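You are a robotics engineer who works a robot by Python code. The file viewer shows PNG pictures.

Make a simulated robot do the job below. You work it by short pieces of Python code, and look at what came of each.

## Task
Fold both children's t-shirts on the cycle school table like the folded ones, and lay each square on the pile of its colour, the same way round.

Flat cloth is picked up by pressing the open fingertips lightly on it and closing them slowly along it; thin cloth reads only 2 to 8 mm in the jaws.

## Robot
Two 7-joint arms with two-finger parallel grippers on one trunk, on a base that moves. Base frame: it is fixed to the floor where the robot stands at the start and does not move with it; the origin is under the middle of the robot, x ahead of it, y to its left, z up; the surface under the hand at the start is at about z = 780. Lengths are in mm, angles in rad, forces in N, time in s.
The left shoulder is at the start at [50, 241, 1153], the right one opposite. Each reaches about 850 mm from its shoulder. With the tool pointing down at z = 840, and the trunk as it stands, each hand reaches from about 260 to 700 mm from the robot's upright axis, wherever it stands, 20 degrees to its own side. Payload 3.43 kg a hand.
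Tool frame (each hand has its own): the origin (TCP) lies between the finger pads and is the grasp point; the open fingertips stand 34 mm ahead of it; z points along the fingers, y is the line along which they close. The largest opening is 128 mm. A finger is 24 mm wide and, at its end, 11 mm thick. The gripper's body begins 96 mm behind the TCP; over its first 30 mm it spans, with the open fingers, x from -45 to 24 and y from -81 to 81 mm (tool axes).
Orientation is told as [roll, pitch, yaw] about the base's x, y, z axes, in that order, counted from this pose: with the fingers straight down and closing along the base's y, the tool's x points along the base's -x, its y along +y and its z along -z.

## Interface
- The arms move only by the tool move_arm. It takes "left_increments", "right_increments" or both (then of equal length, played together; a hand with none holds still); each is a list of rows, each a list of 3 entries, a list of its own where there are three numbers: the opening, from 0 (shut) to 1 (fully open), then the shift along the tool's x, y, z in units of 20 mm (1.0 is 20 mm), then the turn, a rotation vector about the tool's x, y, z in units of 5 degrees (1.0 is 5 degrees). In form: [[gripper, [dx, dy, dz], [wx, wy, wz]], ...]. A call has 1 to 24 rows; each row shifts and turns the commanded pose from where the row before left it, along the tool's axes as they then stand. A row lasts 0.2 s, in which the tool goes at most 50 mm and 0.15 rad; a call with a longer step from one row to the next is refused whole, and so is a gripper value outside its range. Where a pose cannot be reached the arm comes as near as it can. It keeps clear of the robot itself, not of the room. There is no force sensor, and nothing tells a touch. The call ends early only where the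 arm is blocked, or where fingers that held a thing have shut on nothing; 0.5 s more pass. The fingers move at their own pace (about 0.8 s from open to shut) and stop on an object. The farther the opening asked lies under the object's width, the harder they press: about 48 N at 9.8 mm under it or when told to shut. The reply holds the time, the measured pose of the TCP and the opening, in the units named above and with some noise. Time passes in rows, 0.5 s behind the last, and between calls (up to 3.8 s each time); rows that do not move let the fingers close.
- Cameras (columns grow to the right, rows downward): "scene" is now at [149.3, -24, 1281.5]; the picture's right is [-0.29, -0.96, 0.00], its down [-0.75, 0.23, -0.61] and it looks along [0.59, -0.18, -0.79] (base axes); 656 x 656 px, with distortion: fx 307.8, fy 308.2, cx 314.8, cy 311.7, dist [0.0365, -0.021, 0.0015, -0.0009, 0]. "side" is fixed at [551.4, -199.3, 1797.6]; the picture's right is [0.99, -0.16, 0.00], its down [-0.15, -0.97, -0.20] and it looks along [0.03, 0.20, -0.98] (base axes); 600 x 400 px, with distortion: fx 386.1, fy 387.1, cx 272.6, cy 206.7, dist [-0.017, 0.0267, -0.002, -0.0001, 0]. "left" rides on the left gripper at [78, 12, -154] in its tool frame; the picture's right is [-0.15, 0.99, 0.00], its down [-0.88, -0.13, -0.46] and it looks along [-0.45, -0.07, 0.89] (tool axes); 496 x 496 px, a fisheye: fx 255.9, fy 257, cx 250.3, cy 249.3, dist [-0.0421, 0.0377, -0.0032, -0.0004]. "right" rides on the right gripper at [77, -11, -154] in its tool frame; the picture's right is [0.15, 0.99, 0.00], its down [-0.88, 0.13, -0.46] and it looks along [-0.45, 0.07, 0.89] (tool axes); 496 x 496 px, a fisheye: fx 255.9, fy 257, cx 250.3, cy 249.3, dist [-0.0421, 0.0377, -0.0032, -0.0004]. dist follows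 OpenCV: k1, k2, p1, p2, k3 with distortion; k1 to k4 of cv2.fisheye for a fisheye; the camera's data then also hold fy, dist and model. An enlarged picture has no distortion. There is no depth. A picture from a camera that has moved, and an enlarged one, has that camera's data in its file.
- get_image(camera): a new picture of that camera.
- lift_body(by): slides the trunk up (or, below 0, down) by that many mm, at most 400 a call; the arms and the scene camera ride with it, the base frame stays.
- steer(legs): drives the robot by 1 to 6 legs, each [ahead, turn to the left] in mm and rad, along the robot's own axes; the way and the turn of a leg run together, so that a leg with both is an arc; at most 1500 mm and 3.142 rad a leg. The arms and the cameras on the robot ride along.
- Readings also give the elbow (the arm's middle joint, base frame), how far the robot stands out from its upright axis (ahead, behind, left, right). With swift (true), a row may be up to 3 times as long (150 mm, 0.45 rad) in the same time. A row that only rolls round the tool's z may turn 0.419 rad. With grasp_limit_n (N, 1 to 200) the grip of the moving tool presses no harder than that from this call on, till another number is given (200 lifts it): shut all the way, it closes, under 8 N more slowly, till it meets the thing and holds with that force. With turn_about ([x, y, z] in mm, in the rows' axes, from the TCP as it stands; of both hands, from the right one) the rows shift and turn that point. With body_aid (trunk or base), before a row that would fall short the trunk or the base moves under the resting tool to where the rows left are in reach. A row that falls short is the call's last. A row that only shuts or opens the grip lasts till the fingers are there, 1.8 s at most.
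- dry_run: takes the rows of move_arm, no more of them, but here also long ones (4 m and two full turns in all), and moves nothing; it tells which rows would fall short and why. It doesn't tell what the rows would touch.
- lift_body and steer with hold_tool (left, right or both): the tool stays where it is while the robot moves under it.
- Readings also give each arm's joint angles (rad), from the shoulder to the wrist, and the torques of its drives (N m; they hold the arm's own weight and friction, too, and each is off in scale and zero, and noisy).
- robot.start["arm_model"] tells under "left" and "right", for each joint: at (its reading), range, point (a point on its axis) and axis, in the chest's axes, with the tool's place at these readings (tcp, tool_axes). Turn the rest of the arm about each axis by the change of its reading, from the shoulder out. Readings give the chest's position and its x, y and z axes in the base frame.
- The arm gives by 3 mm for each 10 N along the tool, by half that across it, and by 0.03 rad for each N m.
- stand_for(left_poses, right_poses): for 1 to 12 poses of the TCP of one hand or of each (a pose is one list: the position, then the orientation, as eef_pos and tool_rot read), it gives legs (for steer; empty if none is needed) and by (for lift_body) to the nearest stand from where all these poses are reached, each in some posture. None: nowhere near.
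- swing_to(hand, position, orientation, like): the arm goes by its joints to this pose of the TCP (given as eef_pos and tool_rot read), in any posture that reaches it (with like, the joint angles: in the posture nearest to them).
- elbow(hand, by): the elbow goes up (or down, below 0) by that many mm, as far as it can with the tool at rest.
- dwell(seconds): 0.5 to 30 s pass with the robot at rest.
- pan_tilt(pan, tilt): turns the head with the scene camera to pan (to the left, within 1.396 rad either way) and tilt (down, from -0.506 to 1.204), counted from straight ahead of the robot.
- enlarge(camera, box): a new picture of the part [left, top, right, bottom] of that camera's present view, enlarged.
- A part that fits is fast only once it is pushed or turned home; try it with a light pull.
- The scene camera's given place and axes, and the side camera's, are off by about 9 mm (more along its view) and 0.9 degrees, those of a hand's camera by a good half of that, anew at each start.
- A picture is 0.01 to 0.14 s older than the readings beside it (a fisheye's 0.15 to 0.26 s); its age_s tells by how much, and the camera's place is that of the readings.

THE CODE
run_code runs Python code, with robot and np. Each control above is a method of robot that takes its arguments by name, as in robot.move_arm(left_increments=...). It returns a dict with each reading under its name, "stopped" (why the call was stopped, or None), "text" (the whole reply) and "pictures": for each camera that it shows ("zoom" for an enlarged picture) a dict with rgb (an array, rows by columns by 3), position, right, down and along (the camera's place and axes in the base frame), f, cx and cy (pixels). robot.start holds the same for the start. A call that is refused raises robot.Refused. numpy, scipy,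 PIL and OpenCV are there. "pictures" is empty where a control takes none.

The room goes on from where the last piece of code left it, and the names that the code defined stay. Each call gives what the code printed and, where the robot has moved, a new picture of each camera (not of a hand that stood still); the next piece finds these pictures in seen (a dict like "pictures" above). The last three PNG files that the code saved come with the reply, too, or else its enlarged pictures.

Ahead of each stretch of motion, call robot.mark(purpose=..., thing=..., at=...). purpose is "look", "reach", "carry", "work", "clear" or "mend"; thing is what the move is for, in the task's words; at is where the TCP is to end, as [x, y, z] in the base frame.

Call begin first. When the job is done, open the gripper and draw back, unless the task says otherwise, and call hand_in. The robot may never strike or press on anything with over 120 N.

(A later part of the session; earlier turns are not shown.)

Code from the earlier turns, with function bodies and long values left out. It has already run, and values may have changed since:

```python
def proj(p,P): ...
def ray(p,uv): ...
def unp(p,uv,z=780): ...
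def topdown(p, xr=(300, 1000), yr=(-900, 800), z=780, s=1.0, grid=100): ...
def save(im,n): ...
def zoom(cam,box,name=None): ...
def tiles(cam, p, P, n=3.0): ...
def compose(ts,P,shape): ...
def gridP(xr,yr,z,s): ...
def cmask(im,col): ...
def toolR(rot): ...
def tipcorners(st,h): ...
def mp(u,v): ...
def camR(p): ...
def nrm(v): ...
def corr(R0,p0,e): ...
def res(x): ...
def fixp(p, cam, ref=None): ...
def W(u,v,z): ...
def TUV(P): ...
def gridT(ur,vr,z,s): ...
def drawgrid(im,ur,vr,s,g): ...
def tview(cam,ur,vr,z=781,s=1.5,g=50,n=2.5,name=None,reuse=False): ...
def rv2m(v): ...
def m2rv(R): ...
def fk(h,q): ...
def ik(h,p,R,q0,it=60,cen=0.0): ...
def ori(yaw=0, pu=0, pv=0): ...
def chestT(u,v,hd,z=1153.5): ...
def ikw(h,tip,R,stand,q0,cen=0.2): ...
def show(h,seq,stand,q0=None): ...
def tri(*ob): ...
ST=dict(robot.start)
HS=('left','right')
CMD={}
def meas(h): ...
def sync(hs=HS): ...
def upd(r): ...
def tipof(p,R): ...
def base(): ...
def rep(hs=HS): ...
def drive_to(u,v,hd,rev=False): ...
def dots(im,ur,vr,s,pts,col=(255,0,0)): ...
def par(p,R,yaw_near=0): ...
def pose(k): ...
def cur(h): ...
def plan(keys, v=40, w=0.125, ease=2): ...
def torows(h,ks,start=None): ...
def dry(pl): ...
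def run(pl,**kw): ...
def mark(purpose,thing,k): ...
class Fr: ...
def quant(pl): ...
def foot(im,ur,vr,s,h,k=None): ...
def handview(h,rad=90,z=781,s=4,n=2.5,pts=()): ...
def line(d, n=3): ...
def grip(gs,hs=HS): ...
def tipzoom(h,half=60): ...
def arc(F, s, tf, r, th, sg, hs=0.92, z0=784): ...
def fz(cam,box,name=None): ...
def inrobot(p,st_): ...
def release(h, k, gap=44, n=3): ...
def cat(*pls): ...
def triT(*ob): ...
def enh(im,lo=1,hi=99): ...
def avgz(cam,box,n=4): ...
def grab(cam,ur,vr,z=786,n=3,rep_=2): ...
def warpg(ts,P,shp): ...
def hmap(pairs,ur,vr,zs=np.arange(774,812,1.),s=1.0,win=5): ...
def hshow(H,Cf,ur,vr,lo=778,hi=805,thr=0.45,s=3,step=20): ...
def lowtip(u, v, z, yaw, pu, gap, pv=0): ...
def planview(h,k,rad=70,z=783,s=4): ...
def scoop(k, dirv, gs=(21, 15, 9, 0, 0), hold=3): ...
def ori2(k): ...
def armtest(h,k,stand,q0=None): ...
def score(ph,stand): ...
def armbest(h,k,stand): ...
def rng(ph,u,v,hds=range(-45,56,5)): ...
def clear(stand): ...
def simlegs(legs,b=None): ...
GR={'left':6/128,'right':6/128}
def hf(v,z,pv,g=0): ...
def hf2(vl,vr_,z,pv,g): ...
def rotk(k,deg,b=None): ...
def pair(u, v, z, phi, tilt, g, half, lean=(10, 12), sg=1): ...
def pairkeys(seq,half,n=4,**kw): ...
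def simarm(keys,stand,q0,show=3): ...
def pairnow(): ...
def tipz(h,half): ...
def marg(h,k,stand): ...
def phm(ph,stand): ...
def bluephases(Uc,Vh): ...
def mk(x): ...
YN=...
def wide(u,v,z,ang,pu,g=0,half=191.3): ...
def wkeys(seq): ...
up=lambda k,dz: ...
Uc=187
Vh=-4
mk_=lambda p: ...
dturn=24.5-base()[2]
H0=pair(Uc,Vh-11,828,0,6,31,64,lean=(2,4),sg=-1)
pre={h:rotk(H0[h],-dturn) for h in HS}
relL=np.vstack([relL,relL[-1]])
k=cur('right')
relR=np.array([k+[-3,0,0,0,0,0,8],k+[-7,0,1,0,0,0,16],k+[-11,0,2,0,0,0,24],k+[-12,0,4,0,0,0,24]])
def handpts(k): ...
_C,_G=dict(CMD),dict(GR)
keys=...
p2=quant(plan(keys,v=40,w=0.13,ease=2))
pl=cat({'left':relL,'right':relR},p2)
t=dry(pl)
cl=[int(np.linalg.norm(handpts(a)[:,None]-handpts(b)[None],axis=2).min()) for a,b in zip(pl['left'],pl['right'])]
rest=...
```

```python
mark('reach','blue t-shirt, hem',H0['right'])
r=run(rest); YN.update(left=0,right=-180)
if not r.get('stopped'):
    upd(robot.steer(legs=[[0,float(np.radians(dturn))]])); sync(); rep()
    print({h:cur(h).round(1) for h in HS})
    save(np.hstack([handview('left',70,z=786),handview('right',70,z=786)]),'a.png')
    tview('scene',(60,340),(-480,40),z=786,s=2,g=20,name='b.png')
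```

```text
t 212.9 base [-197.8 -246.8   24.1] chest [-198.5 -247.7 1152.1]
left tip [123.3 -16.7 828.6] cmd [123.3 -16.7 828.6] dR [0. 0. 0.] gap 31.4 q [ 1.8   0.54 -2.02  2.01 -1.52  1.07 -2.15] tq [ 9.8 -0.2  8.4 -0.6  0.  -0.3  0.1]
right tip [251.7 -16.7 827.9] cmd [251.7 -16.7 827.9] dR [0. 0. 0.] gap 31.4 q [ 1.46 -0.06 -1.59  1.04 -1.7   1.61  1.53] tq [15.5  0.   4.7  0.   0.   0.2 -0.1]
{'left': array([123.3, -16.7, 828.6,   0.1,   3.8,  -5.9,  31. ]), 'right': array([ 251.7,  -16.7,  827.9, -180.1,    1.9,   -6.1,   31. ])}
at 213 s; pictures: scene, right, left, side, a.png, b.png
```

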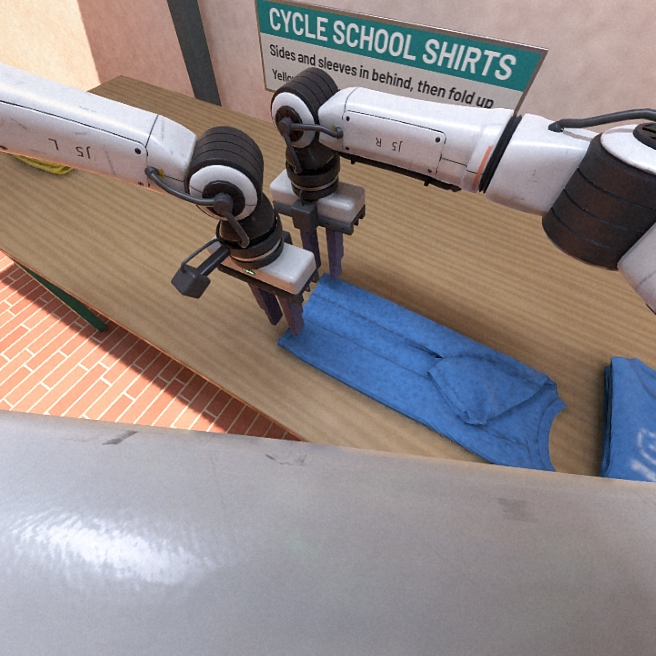

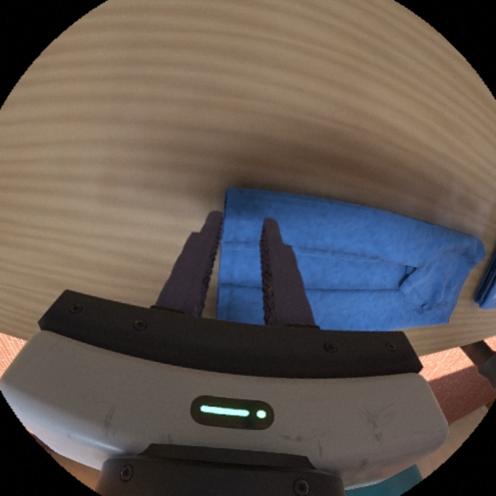

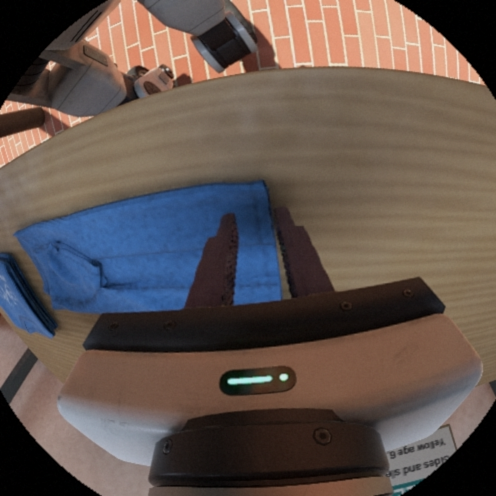

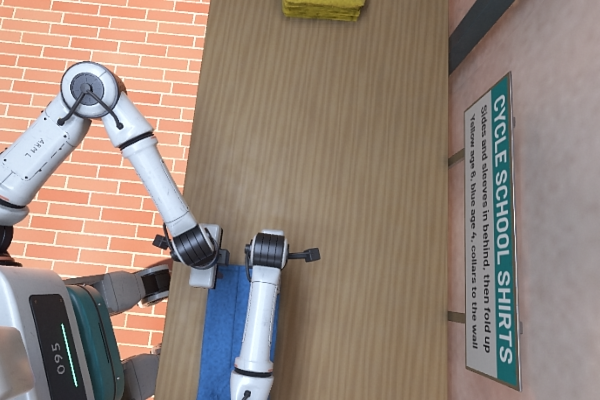

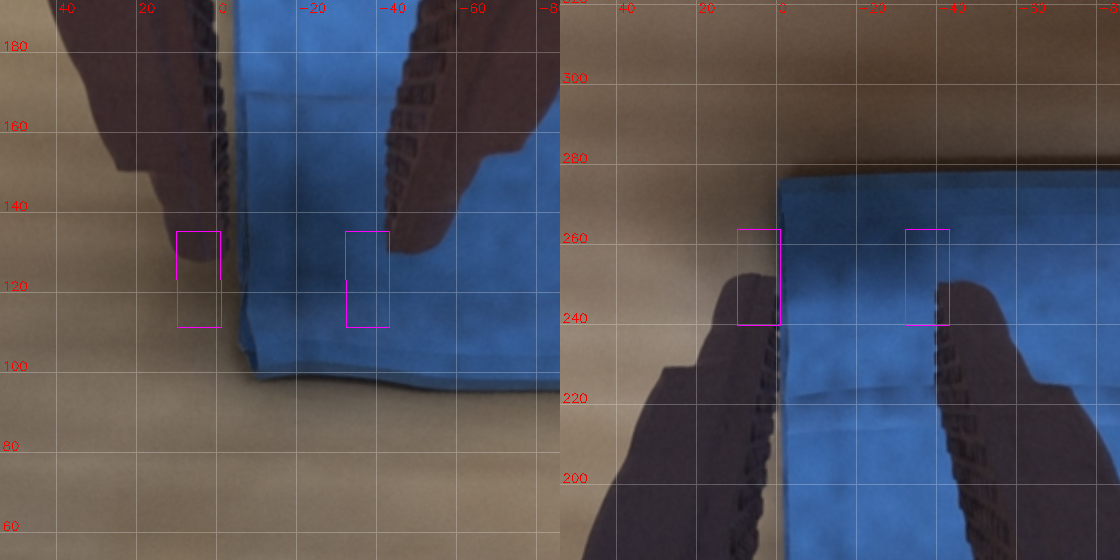

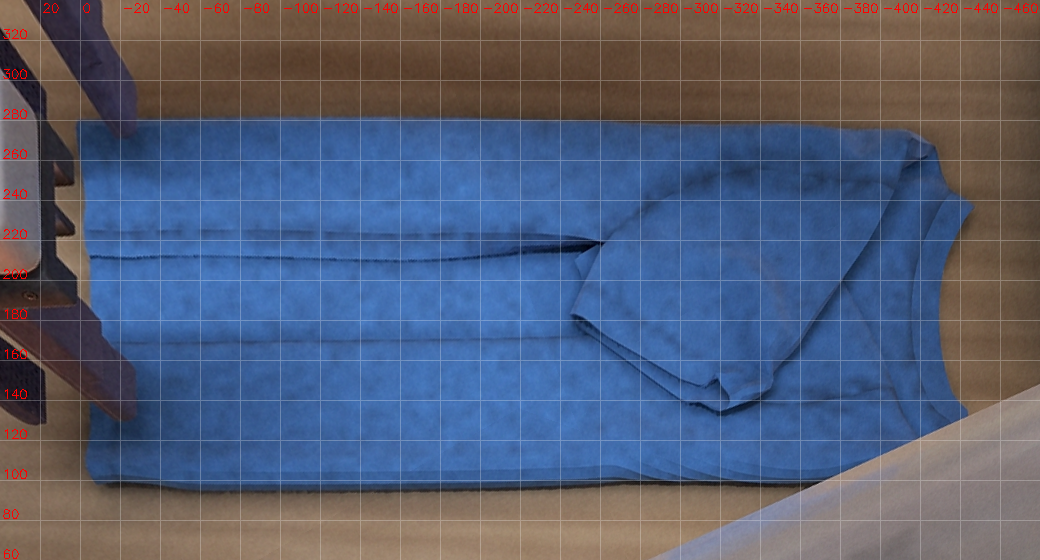

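```python
H1=pair(Uc,-15,779.8,0,6,31,64,lean=(2,4),sg=-1); H1['left'][1]=-17.5; H1['right'][1]=-12.5
pl=plan({h:[up(H1[h],20),H1[h]] for h in HS},v=16,ease=1); t=dry(pl)
if 'every row' in t:
    mark('reach','blue t-shirt, hem',H1['right']); run(pl); rep()
    save(np.hstack([tipzoom('left',50),tipzoom('right',50)]),'a.png')
```

```text
DRY 5 rows: every row is in reach
t 214.1 base [-197.8 -246.8   24.2] chest [-199.4 -248.3 1152.5]
left tip [123.6 -17.8 783.3] cmd [123.  -17.5 779.8] dR [ 0.2 -0.  -0.1] gap 31.4 q [ 1.7   0.5  -2.07  1.96 -1.63  1.   -2.12] tq [ 7.8 -0.2  6.  -0.6 -0.1 -0.6  0. ]
right tip [250.8 -12.2 782.7] cmd [251.  -12.5 779.8] dR [-0.  -0.  -0.1] gap 31.4 q [ 1.38 -0.1  -1.63  0.96 -1.74  1.53  1.5 ] tq [12.3 -1.9  2.5 -0.5  0.  -0.4 -0.1]
at 214 s; pictures: scene, right, left, side, a.png
```

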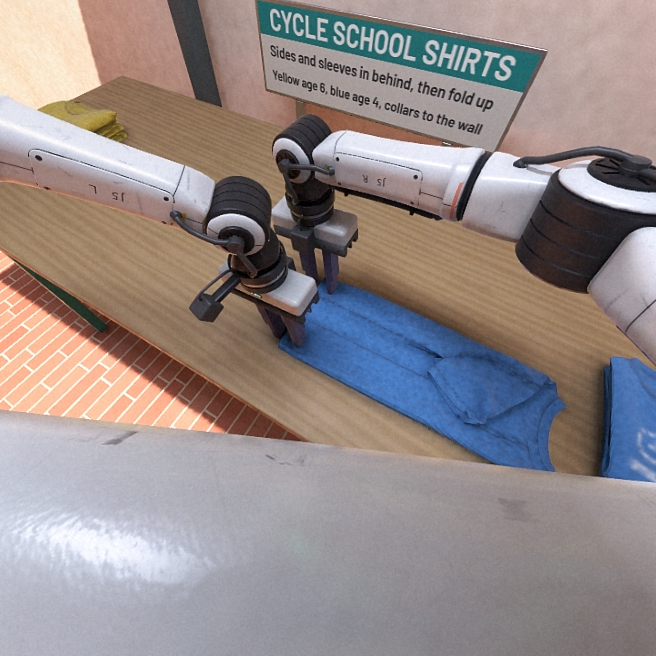

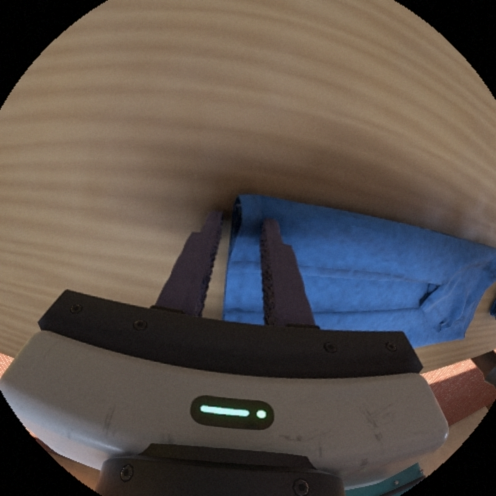

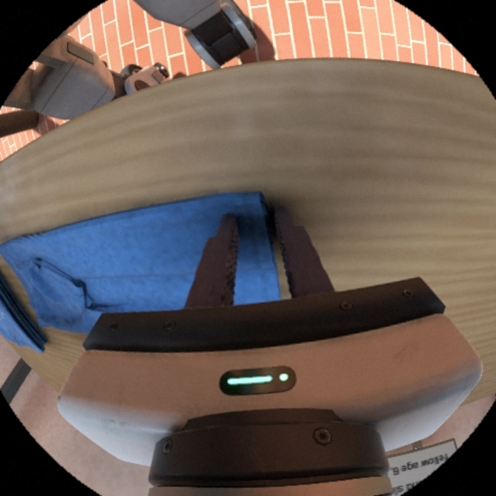

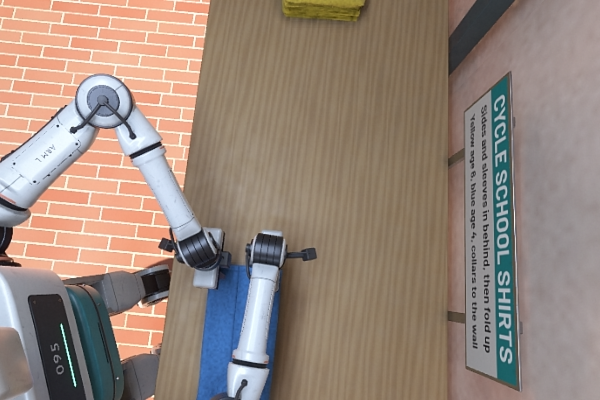

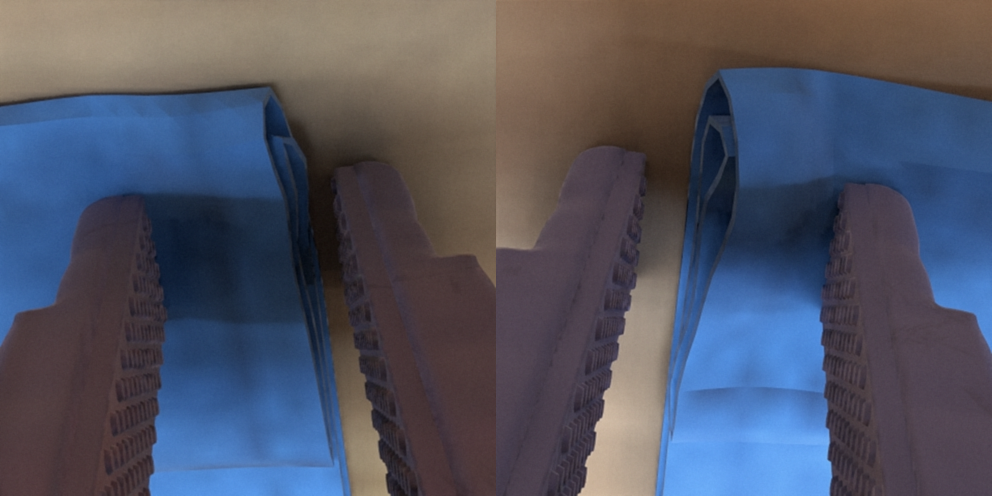

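```python
mark('reach','blue t-shirt, hem',H1['right'])
pl={h:scoop(cur(h),(0,1),gs=(26,21,16,11,6,0,0),hold=6) for h in HS}
r=run(pl); rep()
save(np.hstack([tipzoom('left',50),tipzoom('right',50)]),'a.png')
```

```text
t 216.2 base [-197.8 -246.8   24.2] chest [-199.3 -248.1 1152.1]
left tip [124.6 -30.  783.6] cmd [123.  -30.  779.8] dR [ 0.  -0.4 -0.1] gap 3.4 q [ 1.7   0.48 -2.06  1.97 -1.65  1.   -2.08] tq [ 7.  -0.9  4.6  1.1  0.4 -0.6  0.1]
right tip [250.2 -22.9 783.3] cmd [251.  -25.  779.8] dR [ 0.2 -0.   0.1] gap 3.6 q [ 1.39 -0.04 -1.63  1.04 -1.74  1.53  1.53] tq [12.3  0.1  2.8 -0.8 -0.1  0.2 -0.1]
at 216 s; pictures: scene, right, left, side, a.png
```

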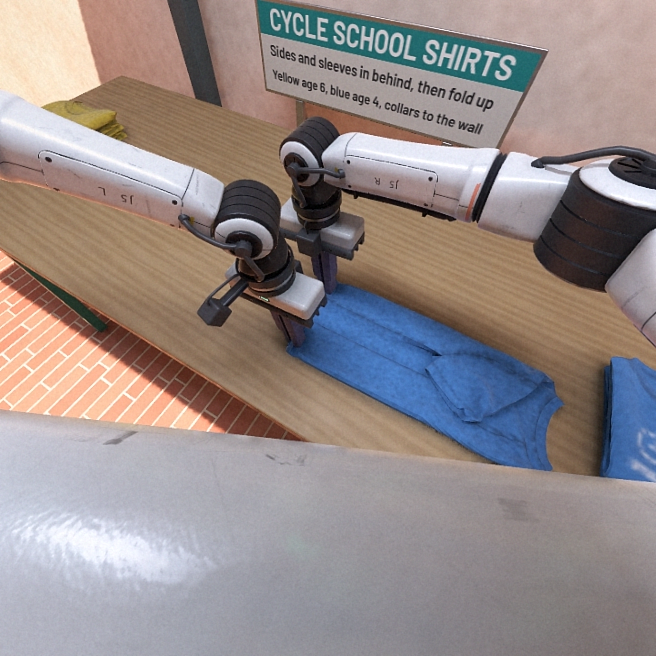

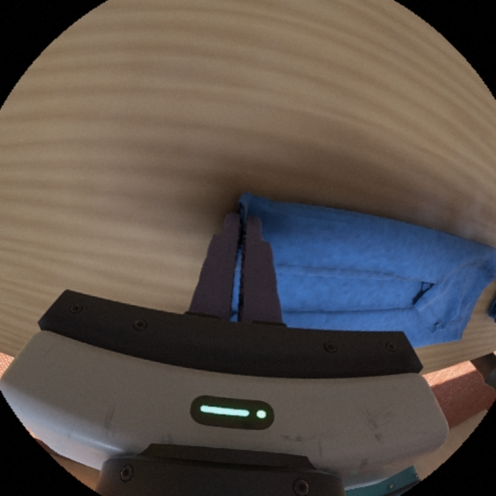

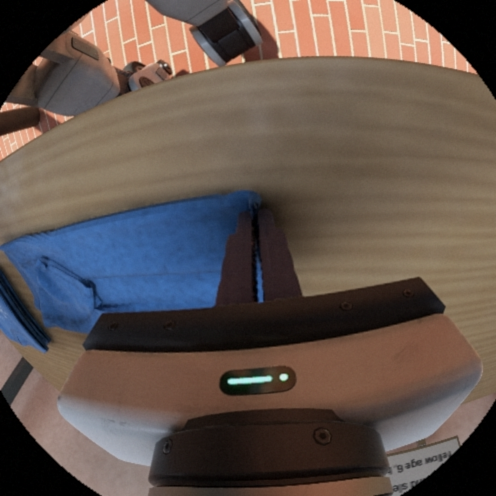

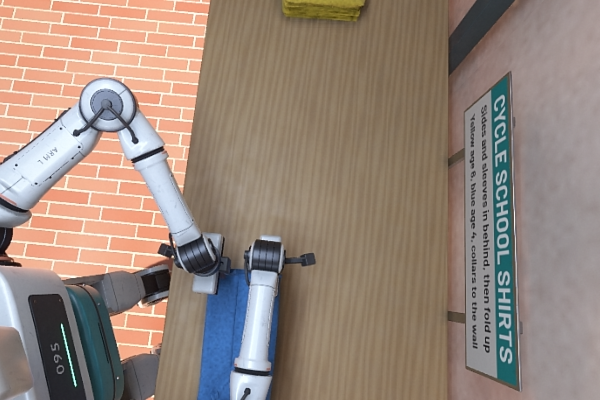

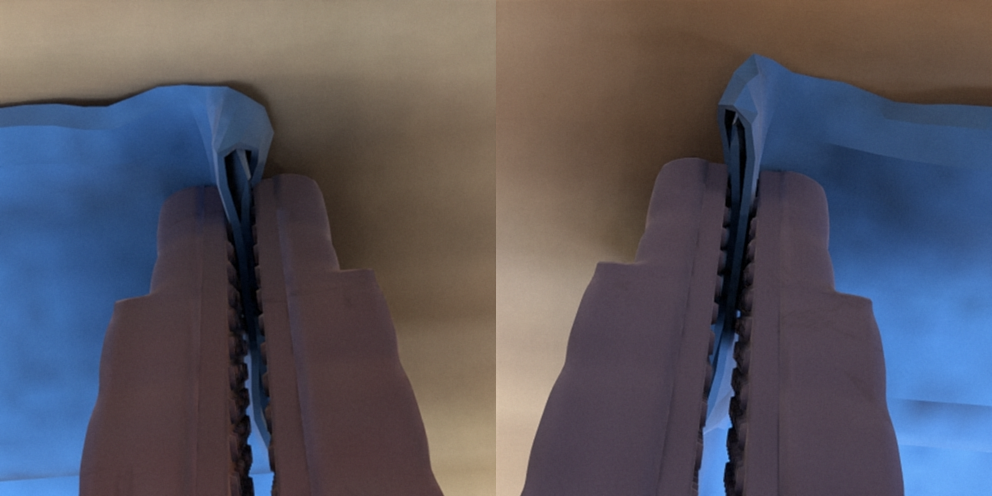

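```python
ch=TUV(ST['chest position'])
for v in(-235,-245,-255,-265):
    p=mk_(pair(Uc,v,938,0,-5,0,64,lean=(2,4),sg=-1))
    print(v,{hd:[round(float(marg(h,p[h],(ch[0],ch[1],hd))),2) for h in HS] for hd in(24,-20,-23,-26)})
p=mk_(pair(Uc,-402,805,0,-20,0,64,lean=(2,4),sg=-1)); print({hd:[round(float(marg(h,p[h],(ch[0],ch[1],hd))),2) for h in HS] for hd in(-17,-20,-23,-26)})
seq=[(Uc,-27.5,779.8,2.2,6,0),(Uc,-36,802,2.2,5,0),(Uc,-74,864,2,3,0),(Uc,-150,924,1,0,0),(Uc,-250,938,0,-5,0)]
keys=pairkeys(seq,64,n=2,lean=(2,4),sg=-1); pl=plan(keys,v=30,ease=2); t=dry(pl)
```

```text
-235 {24: [0.07, 0.4], -20: [0.13, 0.05], -23: [0.08, -0.03], -26: [0.04, -0.1]}
-245 {24: [0.04, 0.38], -20: [0.16, 0.08], -23: [0.11, 0.0], -26: [0.07, -0.07]}
-255 {24: [0.01, 0.36], -20: [0.19, 0.11], -23: [0.14, 0.03], -26: [0.1, -0.04]}
-265 {24: [-0.02, 0.34], -20: [0.22, 0.14], -23: [0.17, 0.06], -26: [0.13, -0.01]}
{-17: [0.02, 0.55], -20: [0.08, 0.52], -23: [0.14, 0.48], -26: [0.2, 0.45]}
DRY 13 rows: every row is in reach
at 216 s; pictures: scene, side
```

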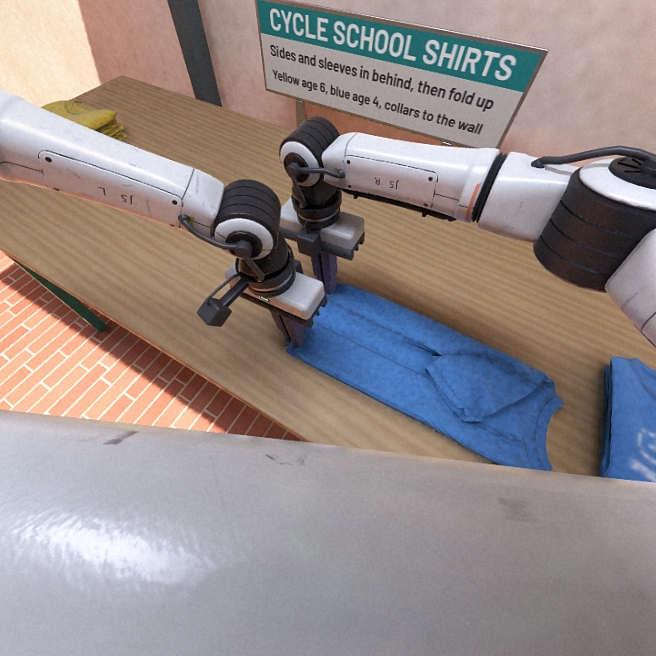

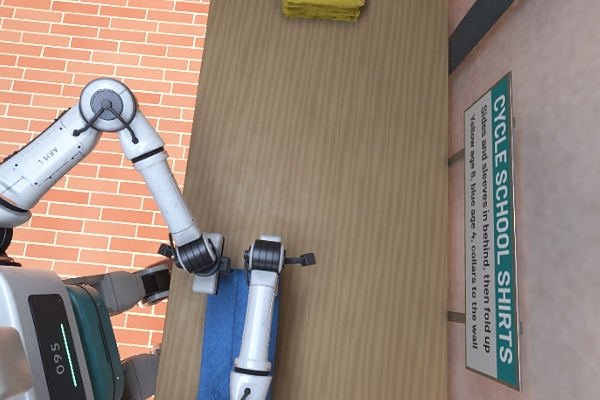

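```python
mark('work','blue t-shirt, hem folded up to the shoulders',pair(Uc,-402,805,0,-20,0,64,lean=(2,4),sg=-1)['right'])
r=run(pl); rep()
fz('scene',[230,150,600,520],'a.png');
```

```text
t 219.3 base [-197.8 -246.8   24.2] chest [-198.4 -247.5 1152. ]
left tip [ 122.9 -250.3  937.8] cmd [ 123. -250.  938.] dR [-0.1 -0.1 -0.1] gap 3.4 q [ 2.01 -0.27 -1.7   1.63 -1.24  1.39 -1.74] tq [ 7.6  4.2  8.5 -1.9  0.2 -0.   0.1]
right tip [ 250.3 -249.9  937.8] cmd [ 251. -250.  938.] dR [-0.1  0.2 -0. ] gap 3.6 q [ 1.55  0.89 -1.36  2.06 -1.52  1.66  1.6 ] tq [11.4 -0.1  5.3 -1.4 -0.3 -0.  -0.1]
at 220 s; pictures: scene, right, left, side, a.png
```

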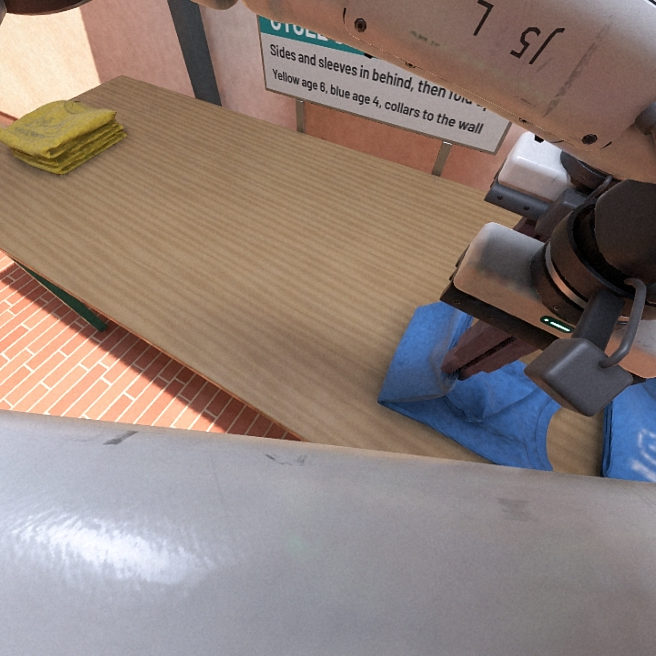

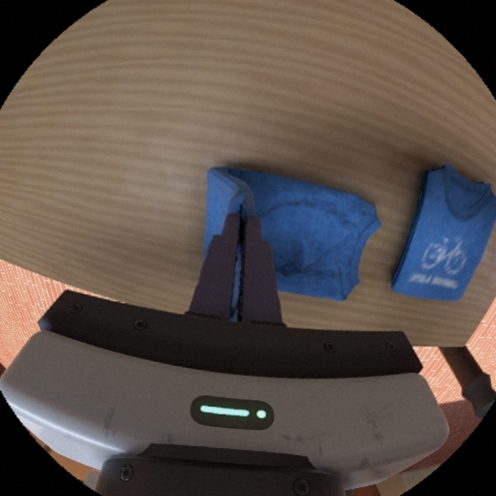

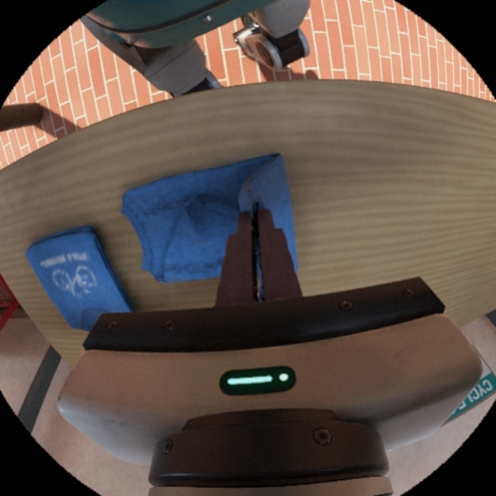

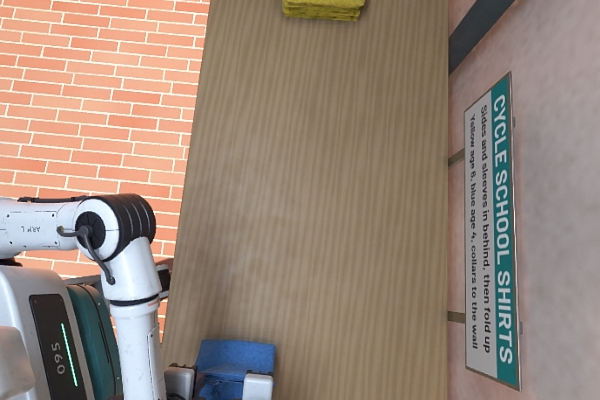

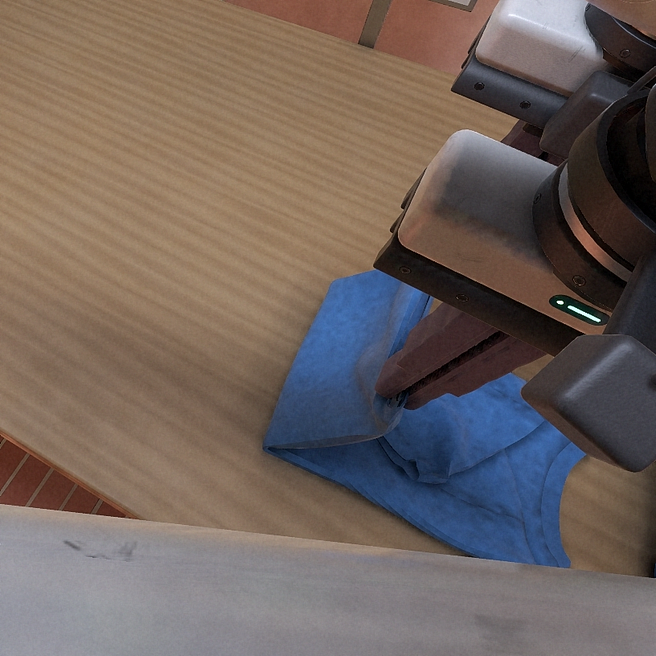

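```python
upd(robot.steer(legs=[[0,float(np.radians(-48))]],hold_tool='both')); sync(); rep()
print({h:cur(h).round(1) for h in HS})
save(np.vstack([tview(h,(70,310),(-480,-160),z=785,s=2.2,g=20) for h in('right','left')]),'a.png')
```

```text
t 226.9 base [-200.  -246.8  -22.9] chest [-198.4 -247.9 1152.7]
left tip [ 123.1 -245.   937.4] cmd [ 123.1 -245.   937.4] dR [0. 0. 0.] gap 3.4 q [ 2.17  0.53 -1.93  2.32 -1.23  1.33 -1.1 ] tq [ 7.8  0.2  6.5 -2.   0.4 -0.2  0. ]
right tip [ 251.1 -243.2  937.8] cmd [ 251.1 -243.2  937.8] dR [0. 0. 0.] gap 3.6 q [ 1.61 -0.28 -1.43  1.11 -1.57  1.62  0.98] tq [14.4  1.2  5.4 -0.3 -0.3 -0.3 -0. ]
{'left': array([ 123.1, -245. ,  937.4,    0.7,    4.2,    5. ,    0. ]), 'right': array([ 251.1, -243.2,  937.8, -179.1,    1.8,    5. ,    0. ])}
at 227 s; pictures: scene, right, left, side, a.png
```

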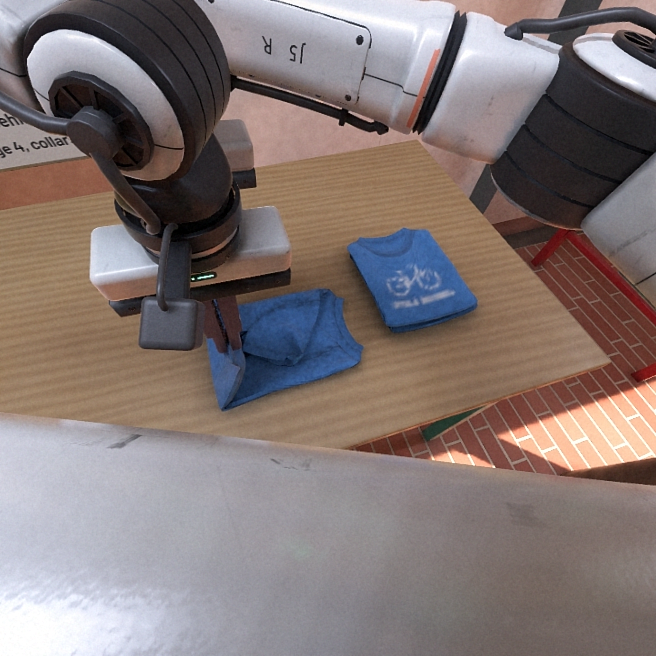

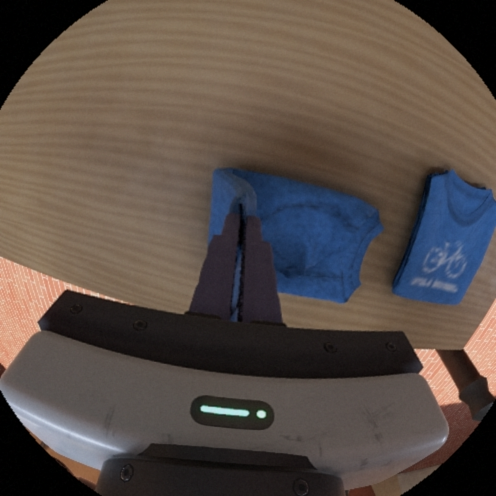

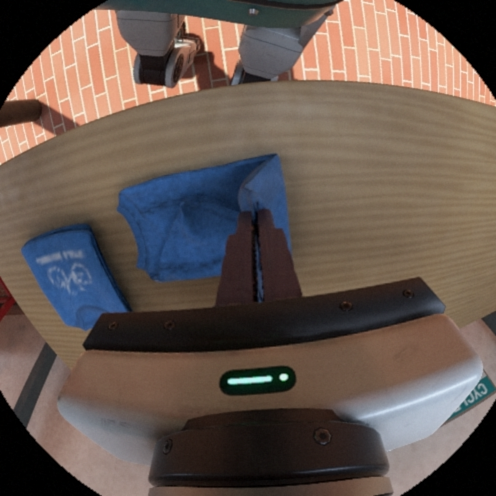

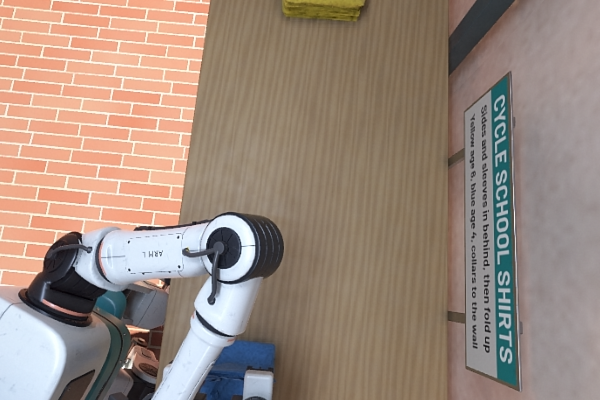

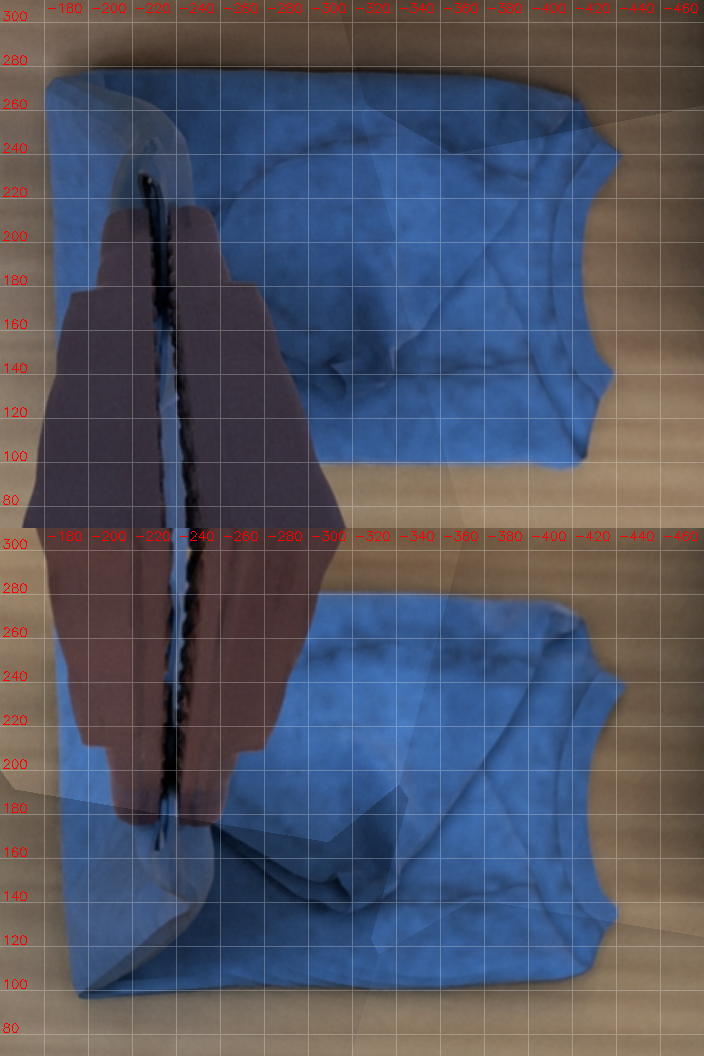

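```python
a=tview('scene',(110,390),(-700,-460),z=806,s=2.2,g=20)
b=tview('right',(110,390),(-700,-460),z=806,s=2.2,g=20)
save(np.hstack([a,b]),'a.png')
fz('scene',[325,205,500,355],'b.png');
```

```text
at 227 s; pictures: a.png, b.png
```

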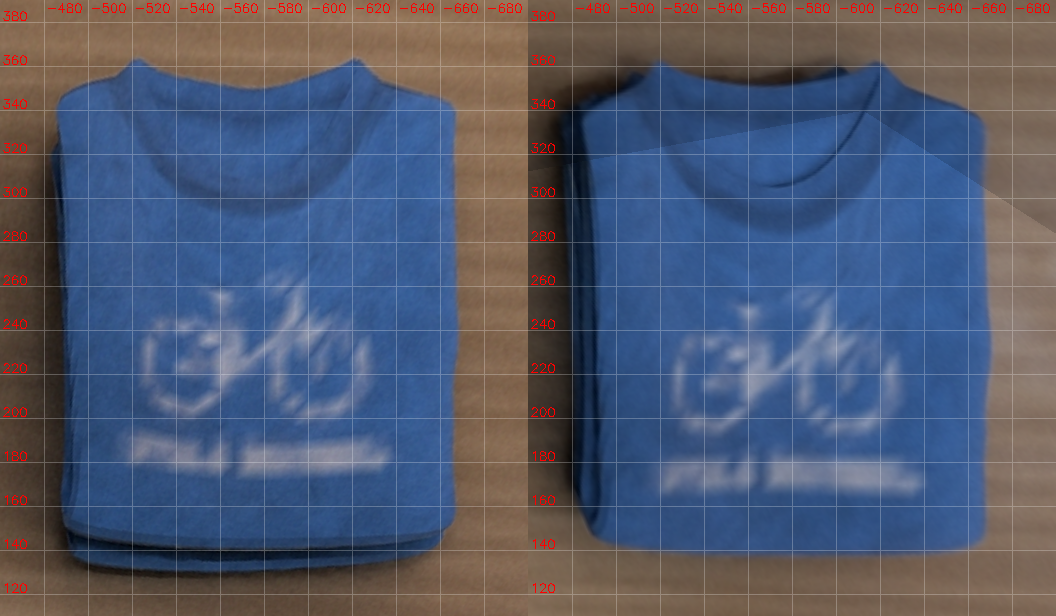

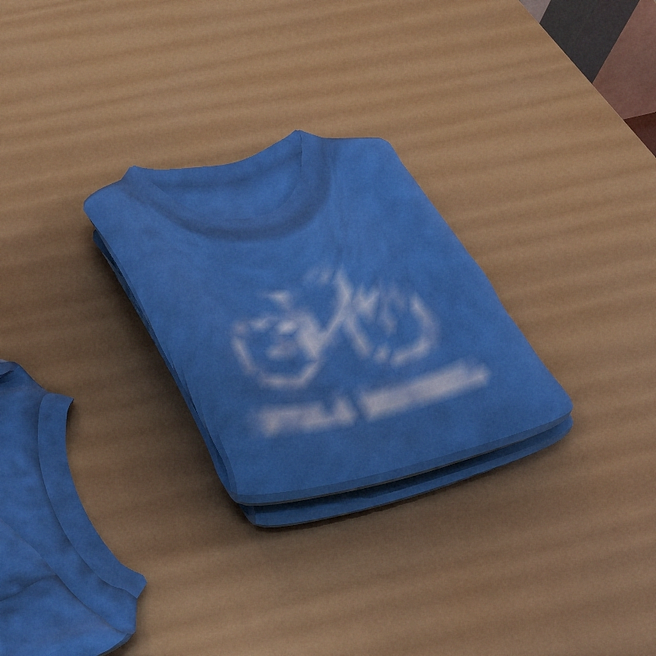

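```python
seq=[(187,-244,937.6,0.7,-5,0),(187.5,-310,915,0.3,-10,0),(188,-372,858,0,-16,0),(188,-397,806,0,-20,0)]
keys=pairkeys(seq,64,n=2,lean=(2,4),sg=-1); pl=plan(keys,v=28,ease=2); t=dry(pl)
if 'every row' in t:
    mark('work','blue t-shirt, hem folded up to the shoulders',keys['right'][-1]); run(pl); rep()
    save(np.vstack([tview(h,(70,310),(-480,-180),z=790,s=2.2,g=20) for h in('right','left')]),'a.png')
    tview('scene',(70,310),(-480,-180),z=790,s=2.5,g=20,name='b.png')
```

```text
DRY 10 rows: every row is in reach
t 229.5 base [-200.  -246.8  -22.9] chest [-198.4 -247.9 1152.6]
left tip [ 124.2 -396.8  805.8] cmd [ 124. -397.  806.] dR [-0.3 -0.1 -0.1] gap 3.4 q [ 1.76 -0.2  -2.07  1.46 -1.24  1.41 -1.23] tq [ 9.6  1.8  7.5 -0.6  0.5  0.2  0. ]
right tip [ 251.8 -397.4  806.2] cmd [ 252. -397.  806.] dR [-0.  -0.1  0.2] gap 3.6 q [ 1.28  0.28 -1.44  1.38 -1.61  1.32  0.65] tq [15.  -1.2  6.1 -0.   0.  -0.6  0. ]
at 230 s; pictures: scene, right, left, side, a.png, b.png
```

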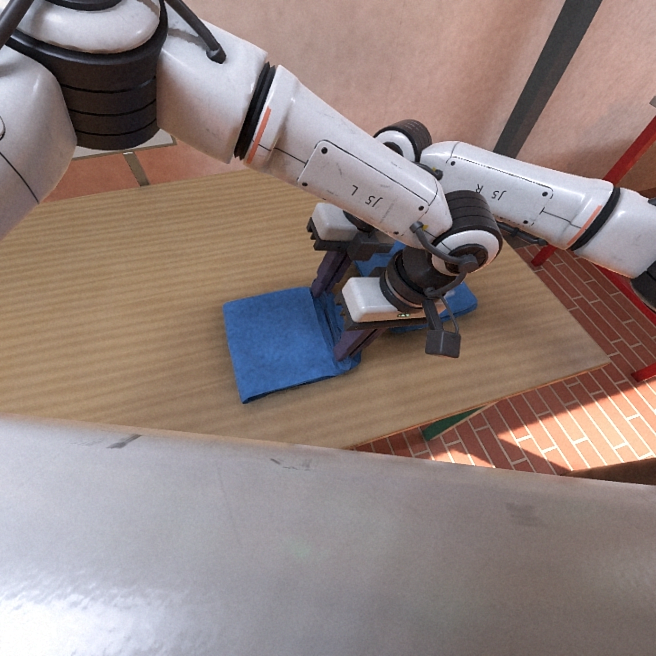

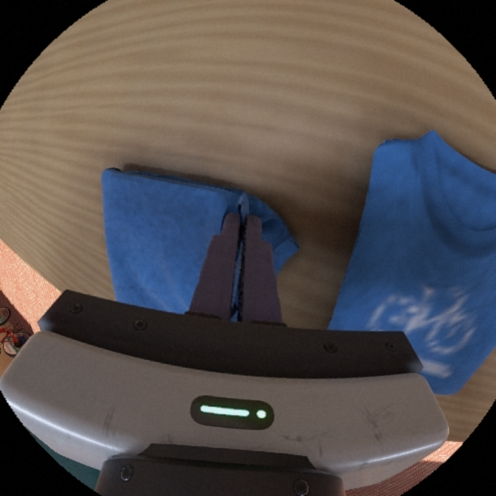

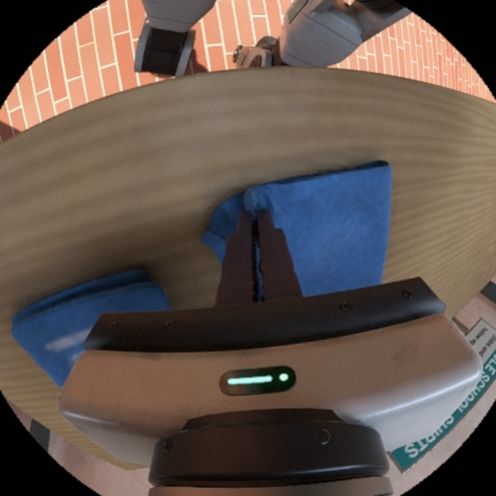

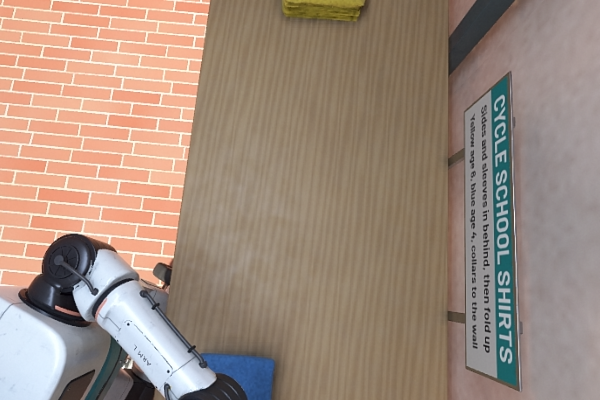

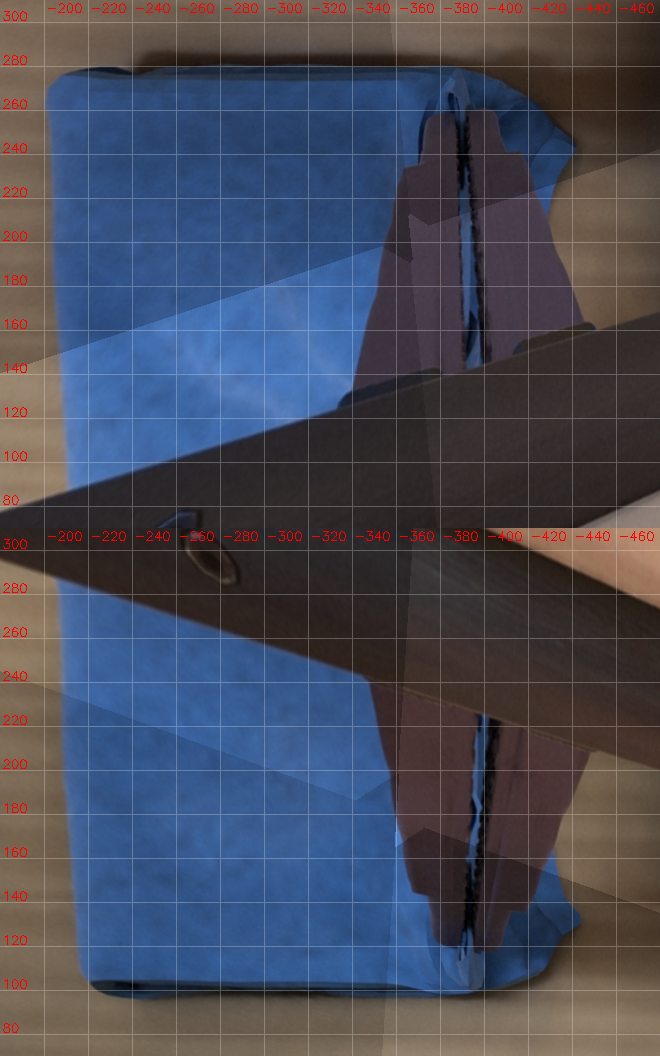

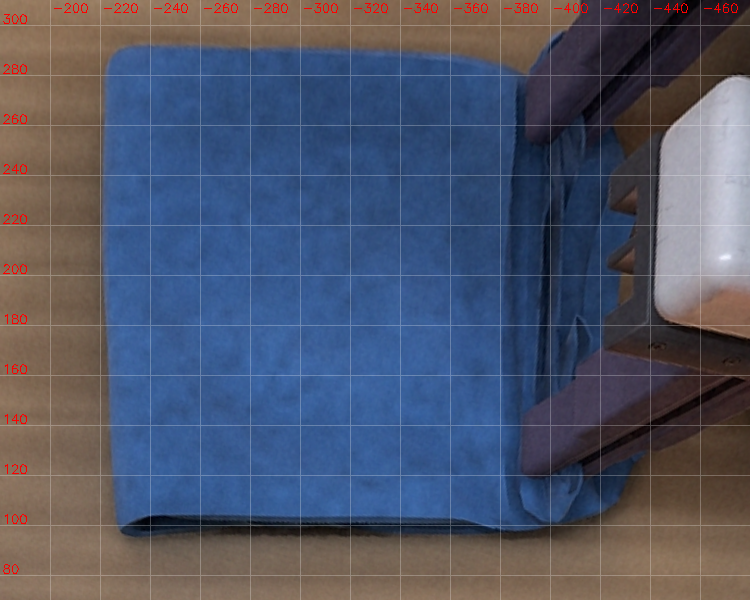

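```python
dturn=0-base()[2]
C0=pair(188,-241,838,0,8,48,64,lean=(9,11),sg=-1)
pre={h:rotk(C0[h],-dturn) for h in HS}; print({h:pre[h].round(1) for h in HS})
rel={h:np.array([cur(h)+[0,-4,0.7,0,0,0,10],cur(h)+[0,-8.5,2,0,0,0,20],cur(h)+[0,-13,3.5,0,0,0,30],cur(h)+[0,-14,5,0,0,0,30]]) for h in HS}
_C,_G=dict(CMD),dict(GR)
for h in HS: CMD[h]=pose(rel[h][-1]); GR[h]=30/128
keys={h:[rel[h][-1]+[0,-7,26,0,0,0,0],(rel[h][-1]+pre[h])/2*[1,1,0,1,1,1,0]+[0,-6,852,0,0,0,40],pre[h]] for h in HS}
p2=quant(plan(keys,v=32,w=0.13,ease=1))
CMD.update(_C);GR.update(_G)
pl=cat(rel,p2); t=dry(pl)
print([int(np.linalg.norm(handpts(a)[:,None]-handpts(b)[None],axis=2).min()) for a,b in zip(pl['left'],pl['right'])])
print(pl['left'].round(0)); print(pl['right'].round(0))
```

```text
{'left': array([ 101.3, -366.9,  838. ,  -22.1,    7.1,  -11.6,   48. ]), 'right': array([ 219.2, -416.7,  838. , -202.3,    5.2,  -10.8,   48. ])}
DRY 11 rows: every row is in reach
[42, 42, 42, 42, 42, 41, 40, 40, 41, 42, 41]
[[ 124. -401.  807.   -1.    4.   20.   10.]
 [ 124. -406.  808.   -1.    4.   20.   20.]
 [ 124. -410.  810.   -1.    4.   20.   30.]
 [ 124. -411.  811.   -1.    4.   20.   30.]
 [ 124. -416.  826.   -1.    4.   20.   30.]
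 [ 121. -413.  846.   -3.    4.   16.   30.]
 [ 117. -404.  850.   -7.    5.   10.   40.]
 [ 112. -394.  852.  -12.    6.    4.   40.]
 [ 108. -384.  850.  -16.    6.   -2.   48.]
 [ 104. -373.  843.  -20.    7.   -8.   48.]
 [ 101. -367.  838.  -22.    7.  -12.   48.]]
[[ 252. -401.  807. -180.    2.   20.   10.]
 [ 252. -405.  808. -180.    2.   20.   20.]
 [ 252. -410.  810. -180.    2.   20.   30.]
 [ 252. -411.  811. -180.    2.   20.   30.]
 [ 252. -415.  826. -180.    2.   20.   30.]
 [ 248. -419.  846. -183.    2.   16.   30.]
 [ 242. -420.  850. -187.    3.   10.   40.]
 [ 235. -420.  852. -192.    4.    4.   40.]
 [ 229. -419.  850. -196.    4.   -2.   48.]
 [ 222. -418.  843. -200.    5.   -8.   48.]
 [ 219. -417.  838. -202.    5.  -11.   48.]]
at 230 s; pictures: scene, side
```

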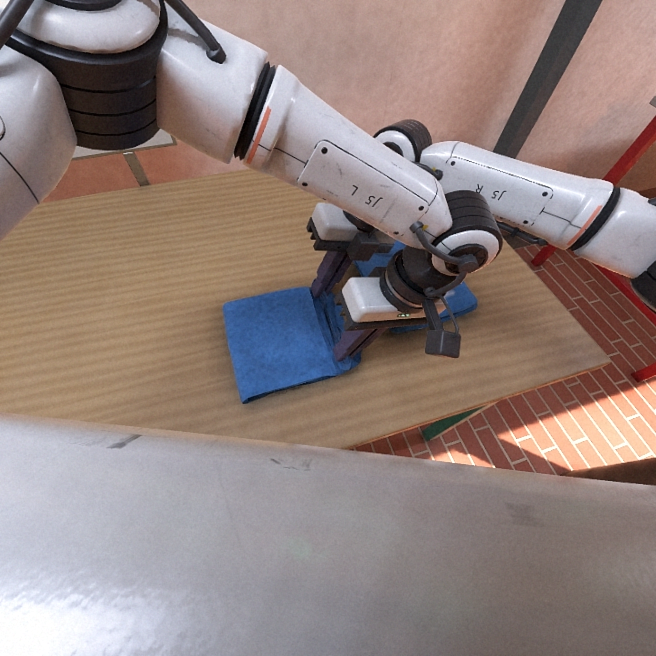

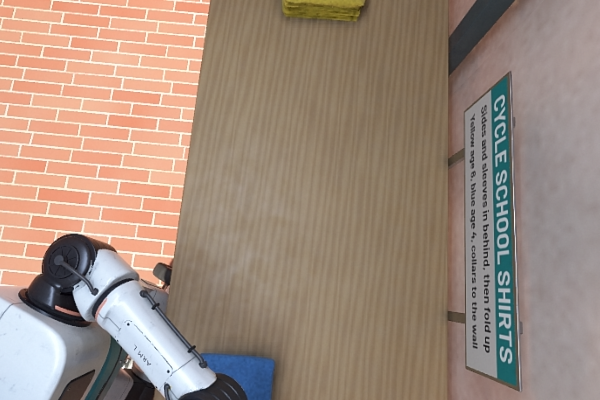

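```python
for h in HS: pl[h][-4:,2]=[851,851.5,852,852]
mark('clear','blue t-shirt, hem',pl['right'][-1]); r=run(pl); rep()
save(np.hstack([tview(h,(70,310),(-470,-290),z=792,s=2.6,g=20) for h in('right','left')]),'a.png')
```

```text
t 232.3 base [-200.  -246.8  -22.9] chest [-198.4 -247.9 1152.8]
left tip [ 100.7 -367.3  852.3] cmd [ 101.3 -366.9  852. ] dR [-0.2  0.1  0.2] gap 47.7 q [ 1.97  0.24 -2.04  2.25 -1.75  1.   -1.09] tq [ 8.4  1.8  6.9 -0.8 -0.3 -0.4  0. ]
right tip [ 219.6 -416.7  853. ] cmd [ 219.2 -416.7  852. ] dR [-0.1 -0.5 -0.1] gap 47.7 q [ 1.5   0.1  -1.61  1.58 -1.82  1.65  1.47] tq [13.9  0.   5.6 -0.4 -0.1  0.  -0.1]
at 232 s; pictures: scene, right, left, side, a.png
```

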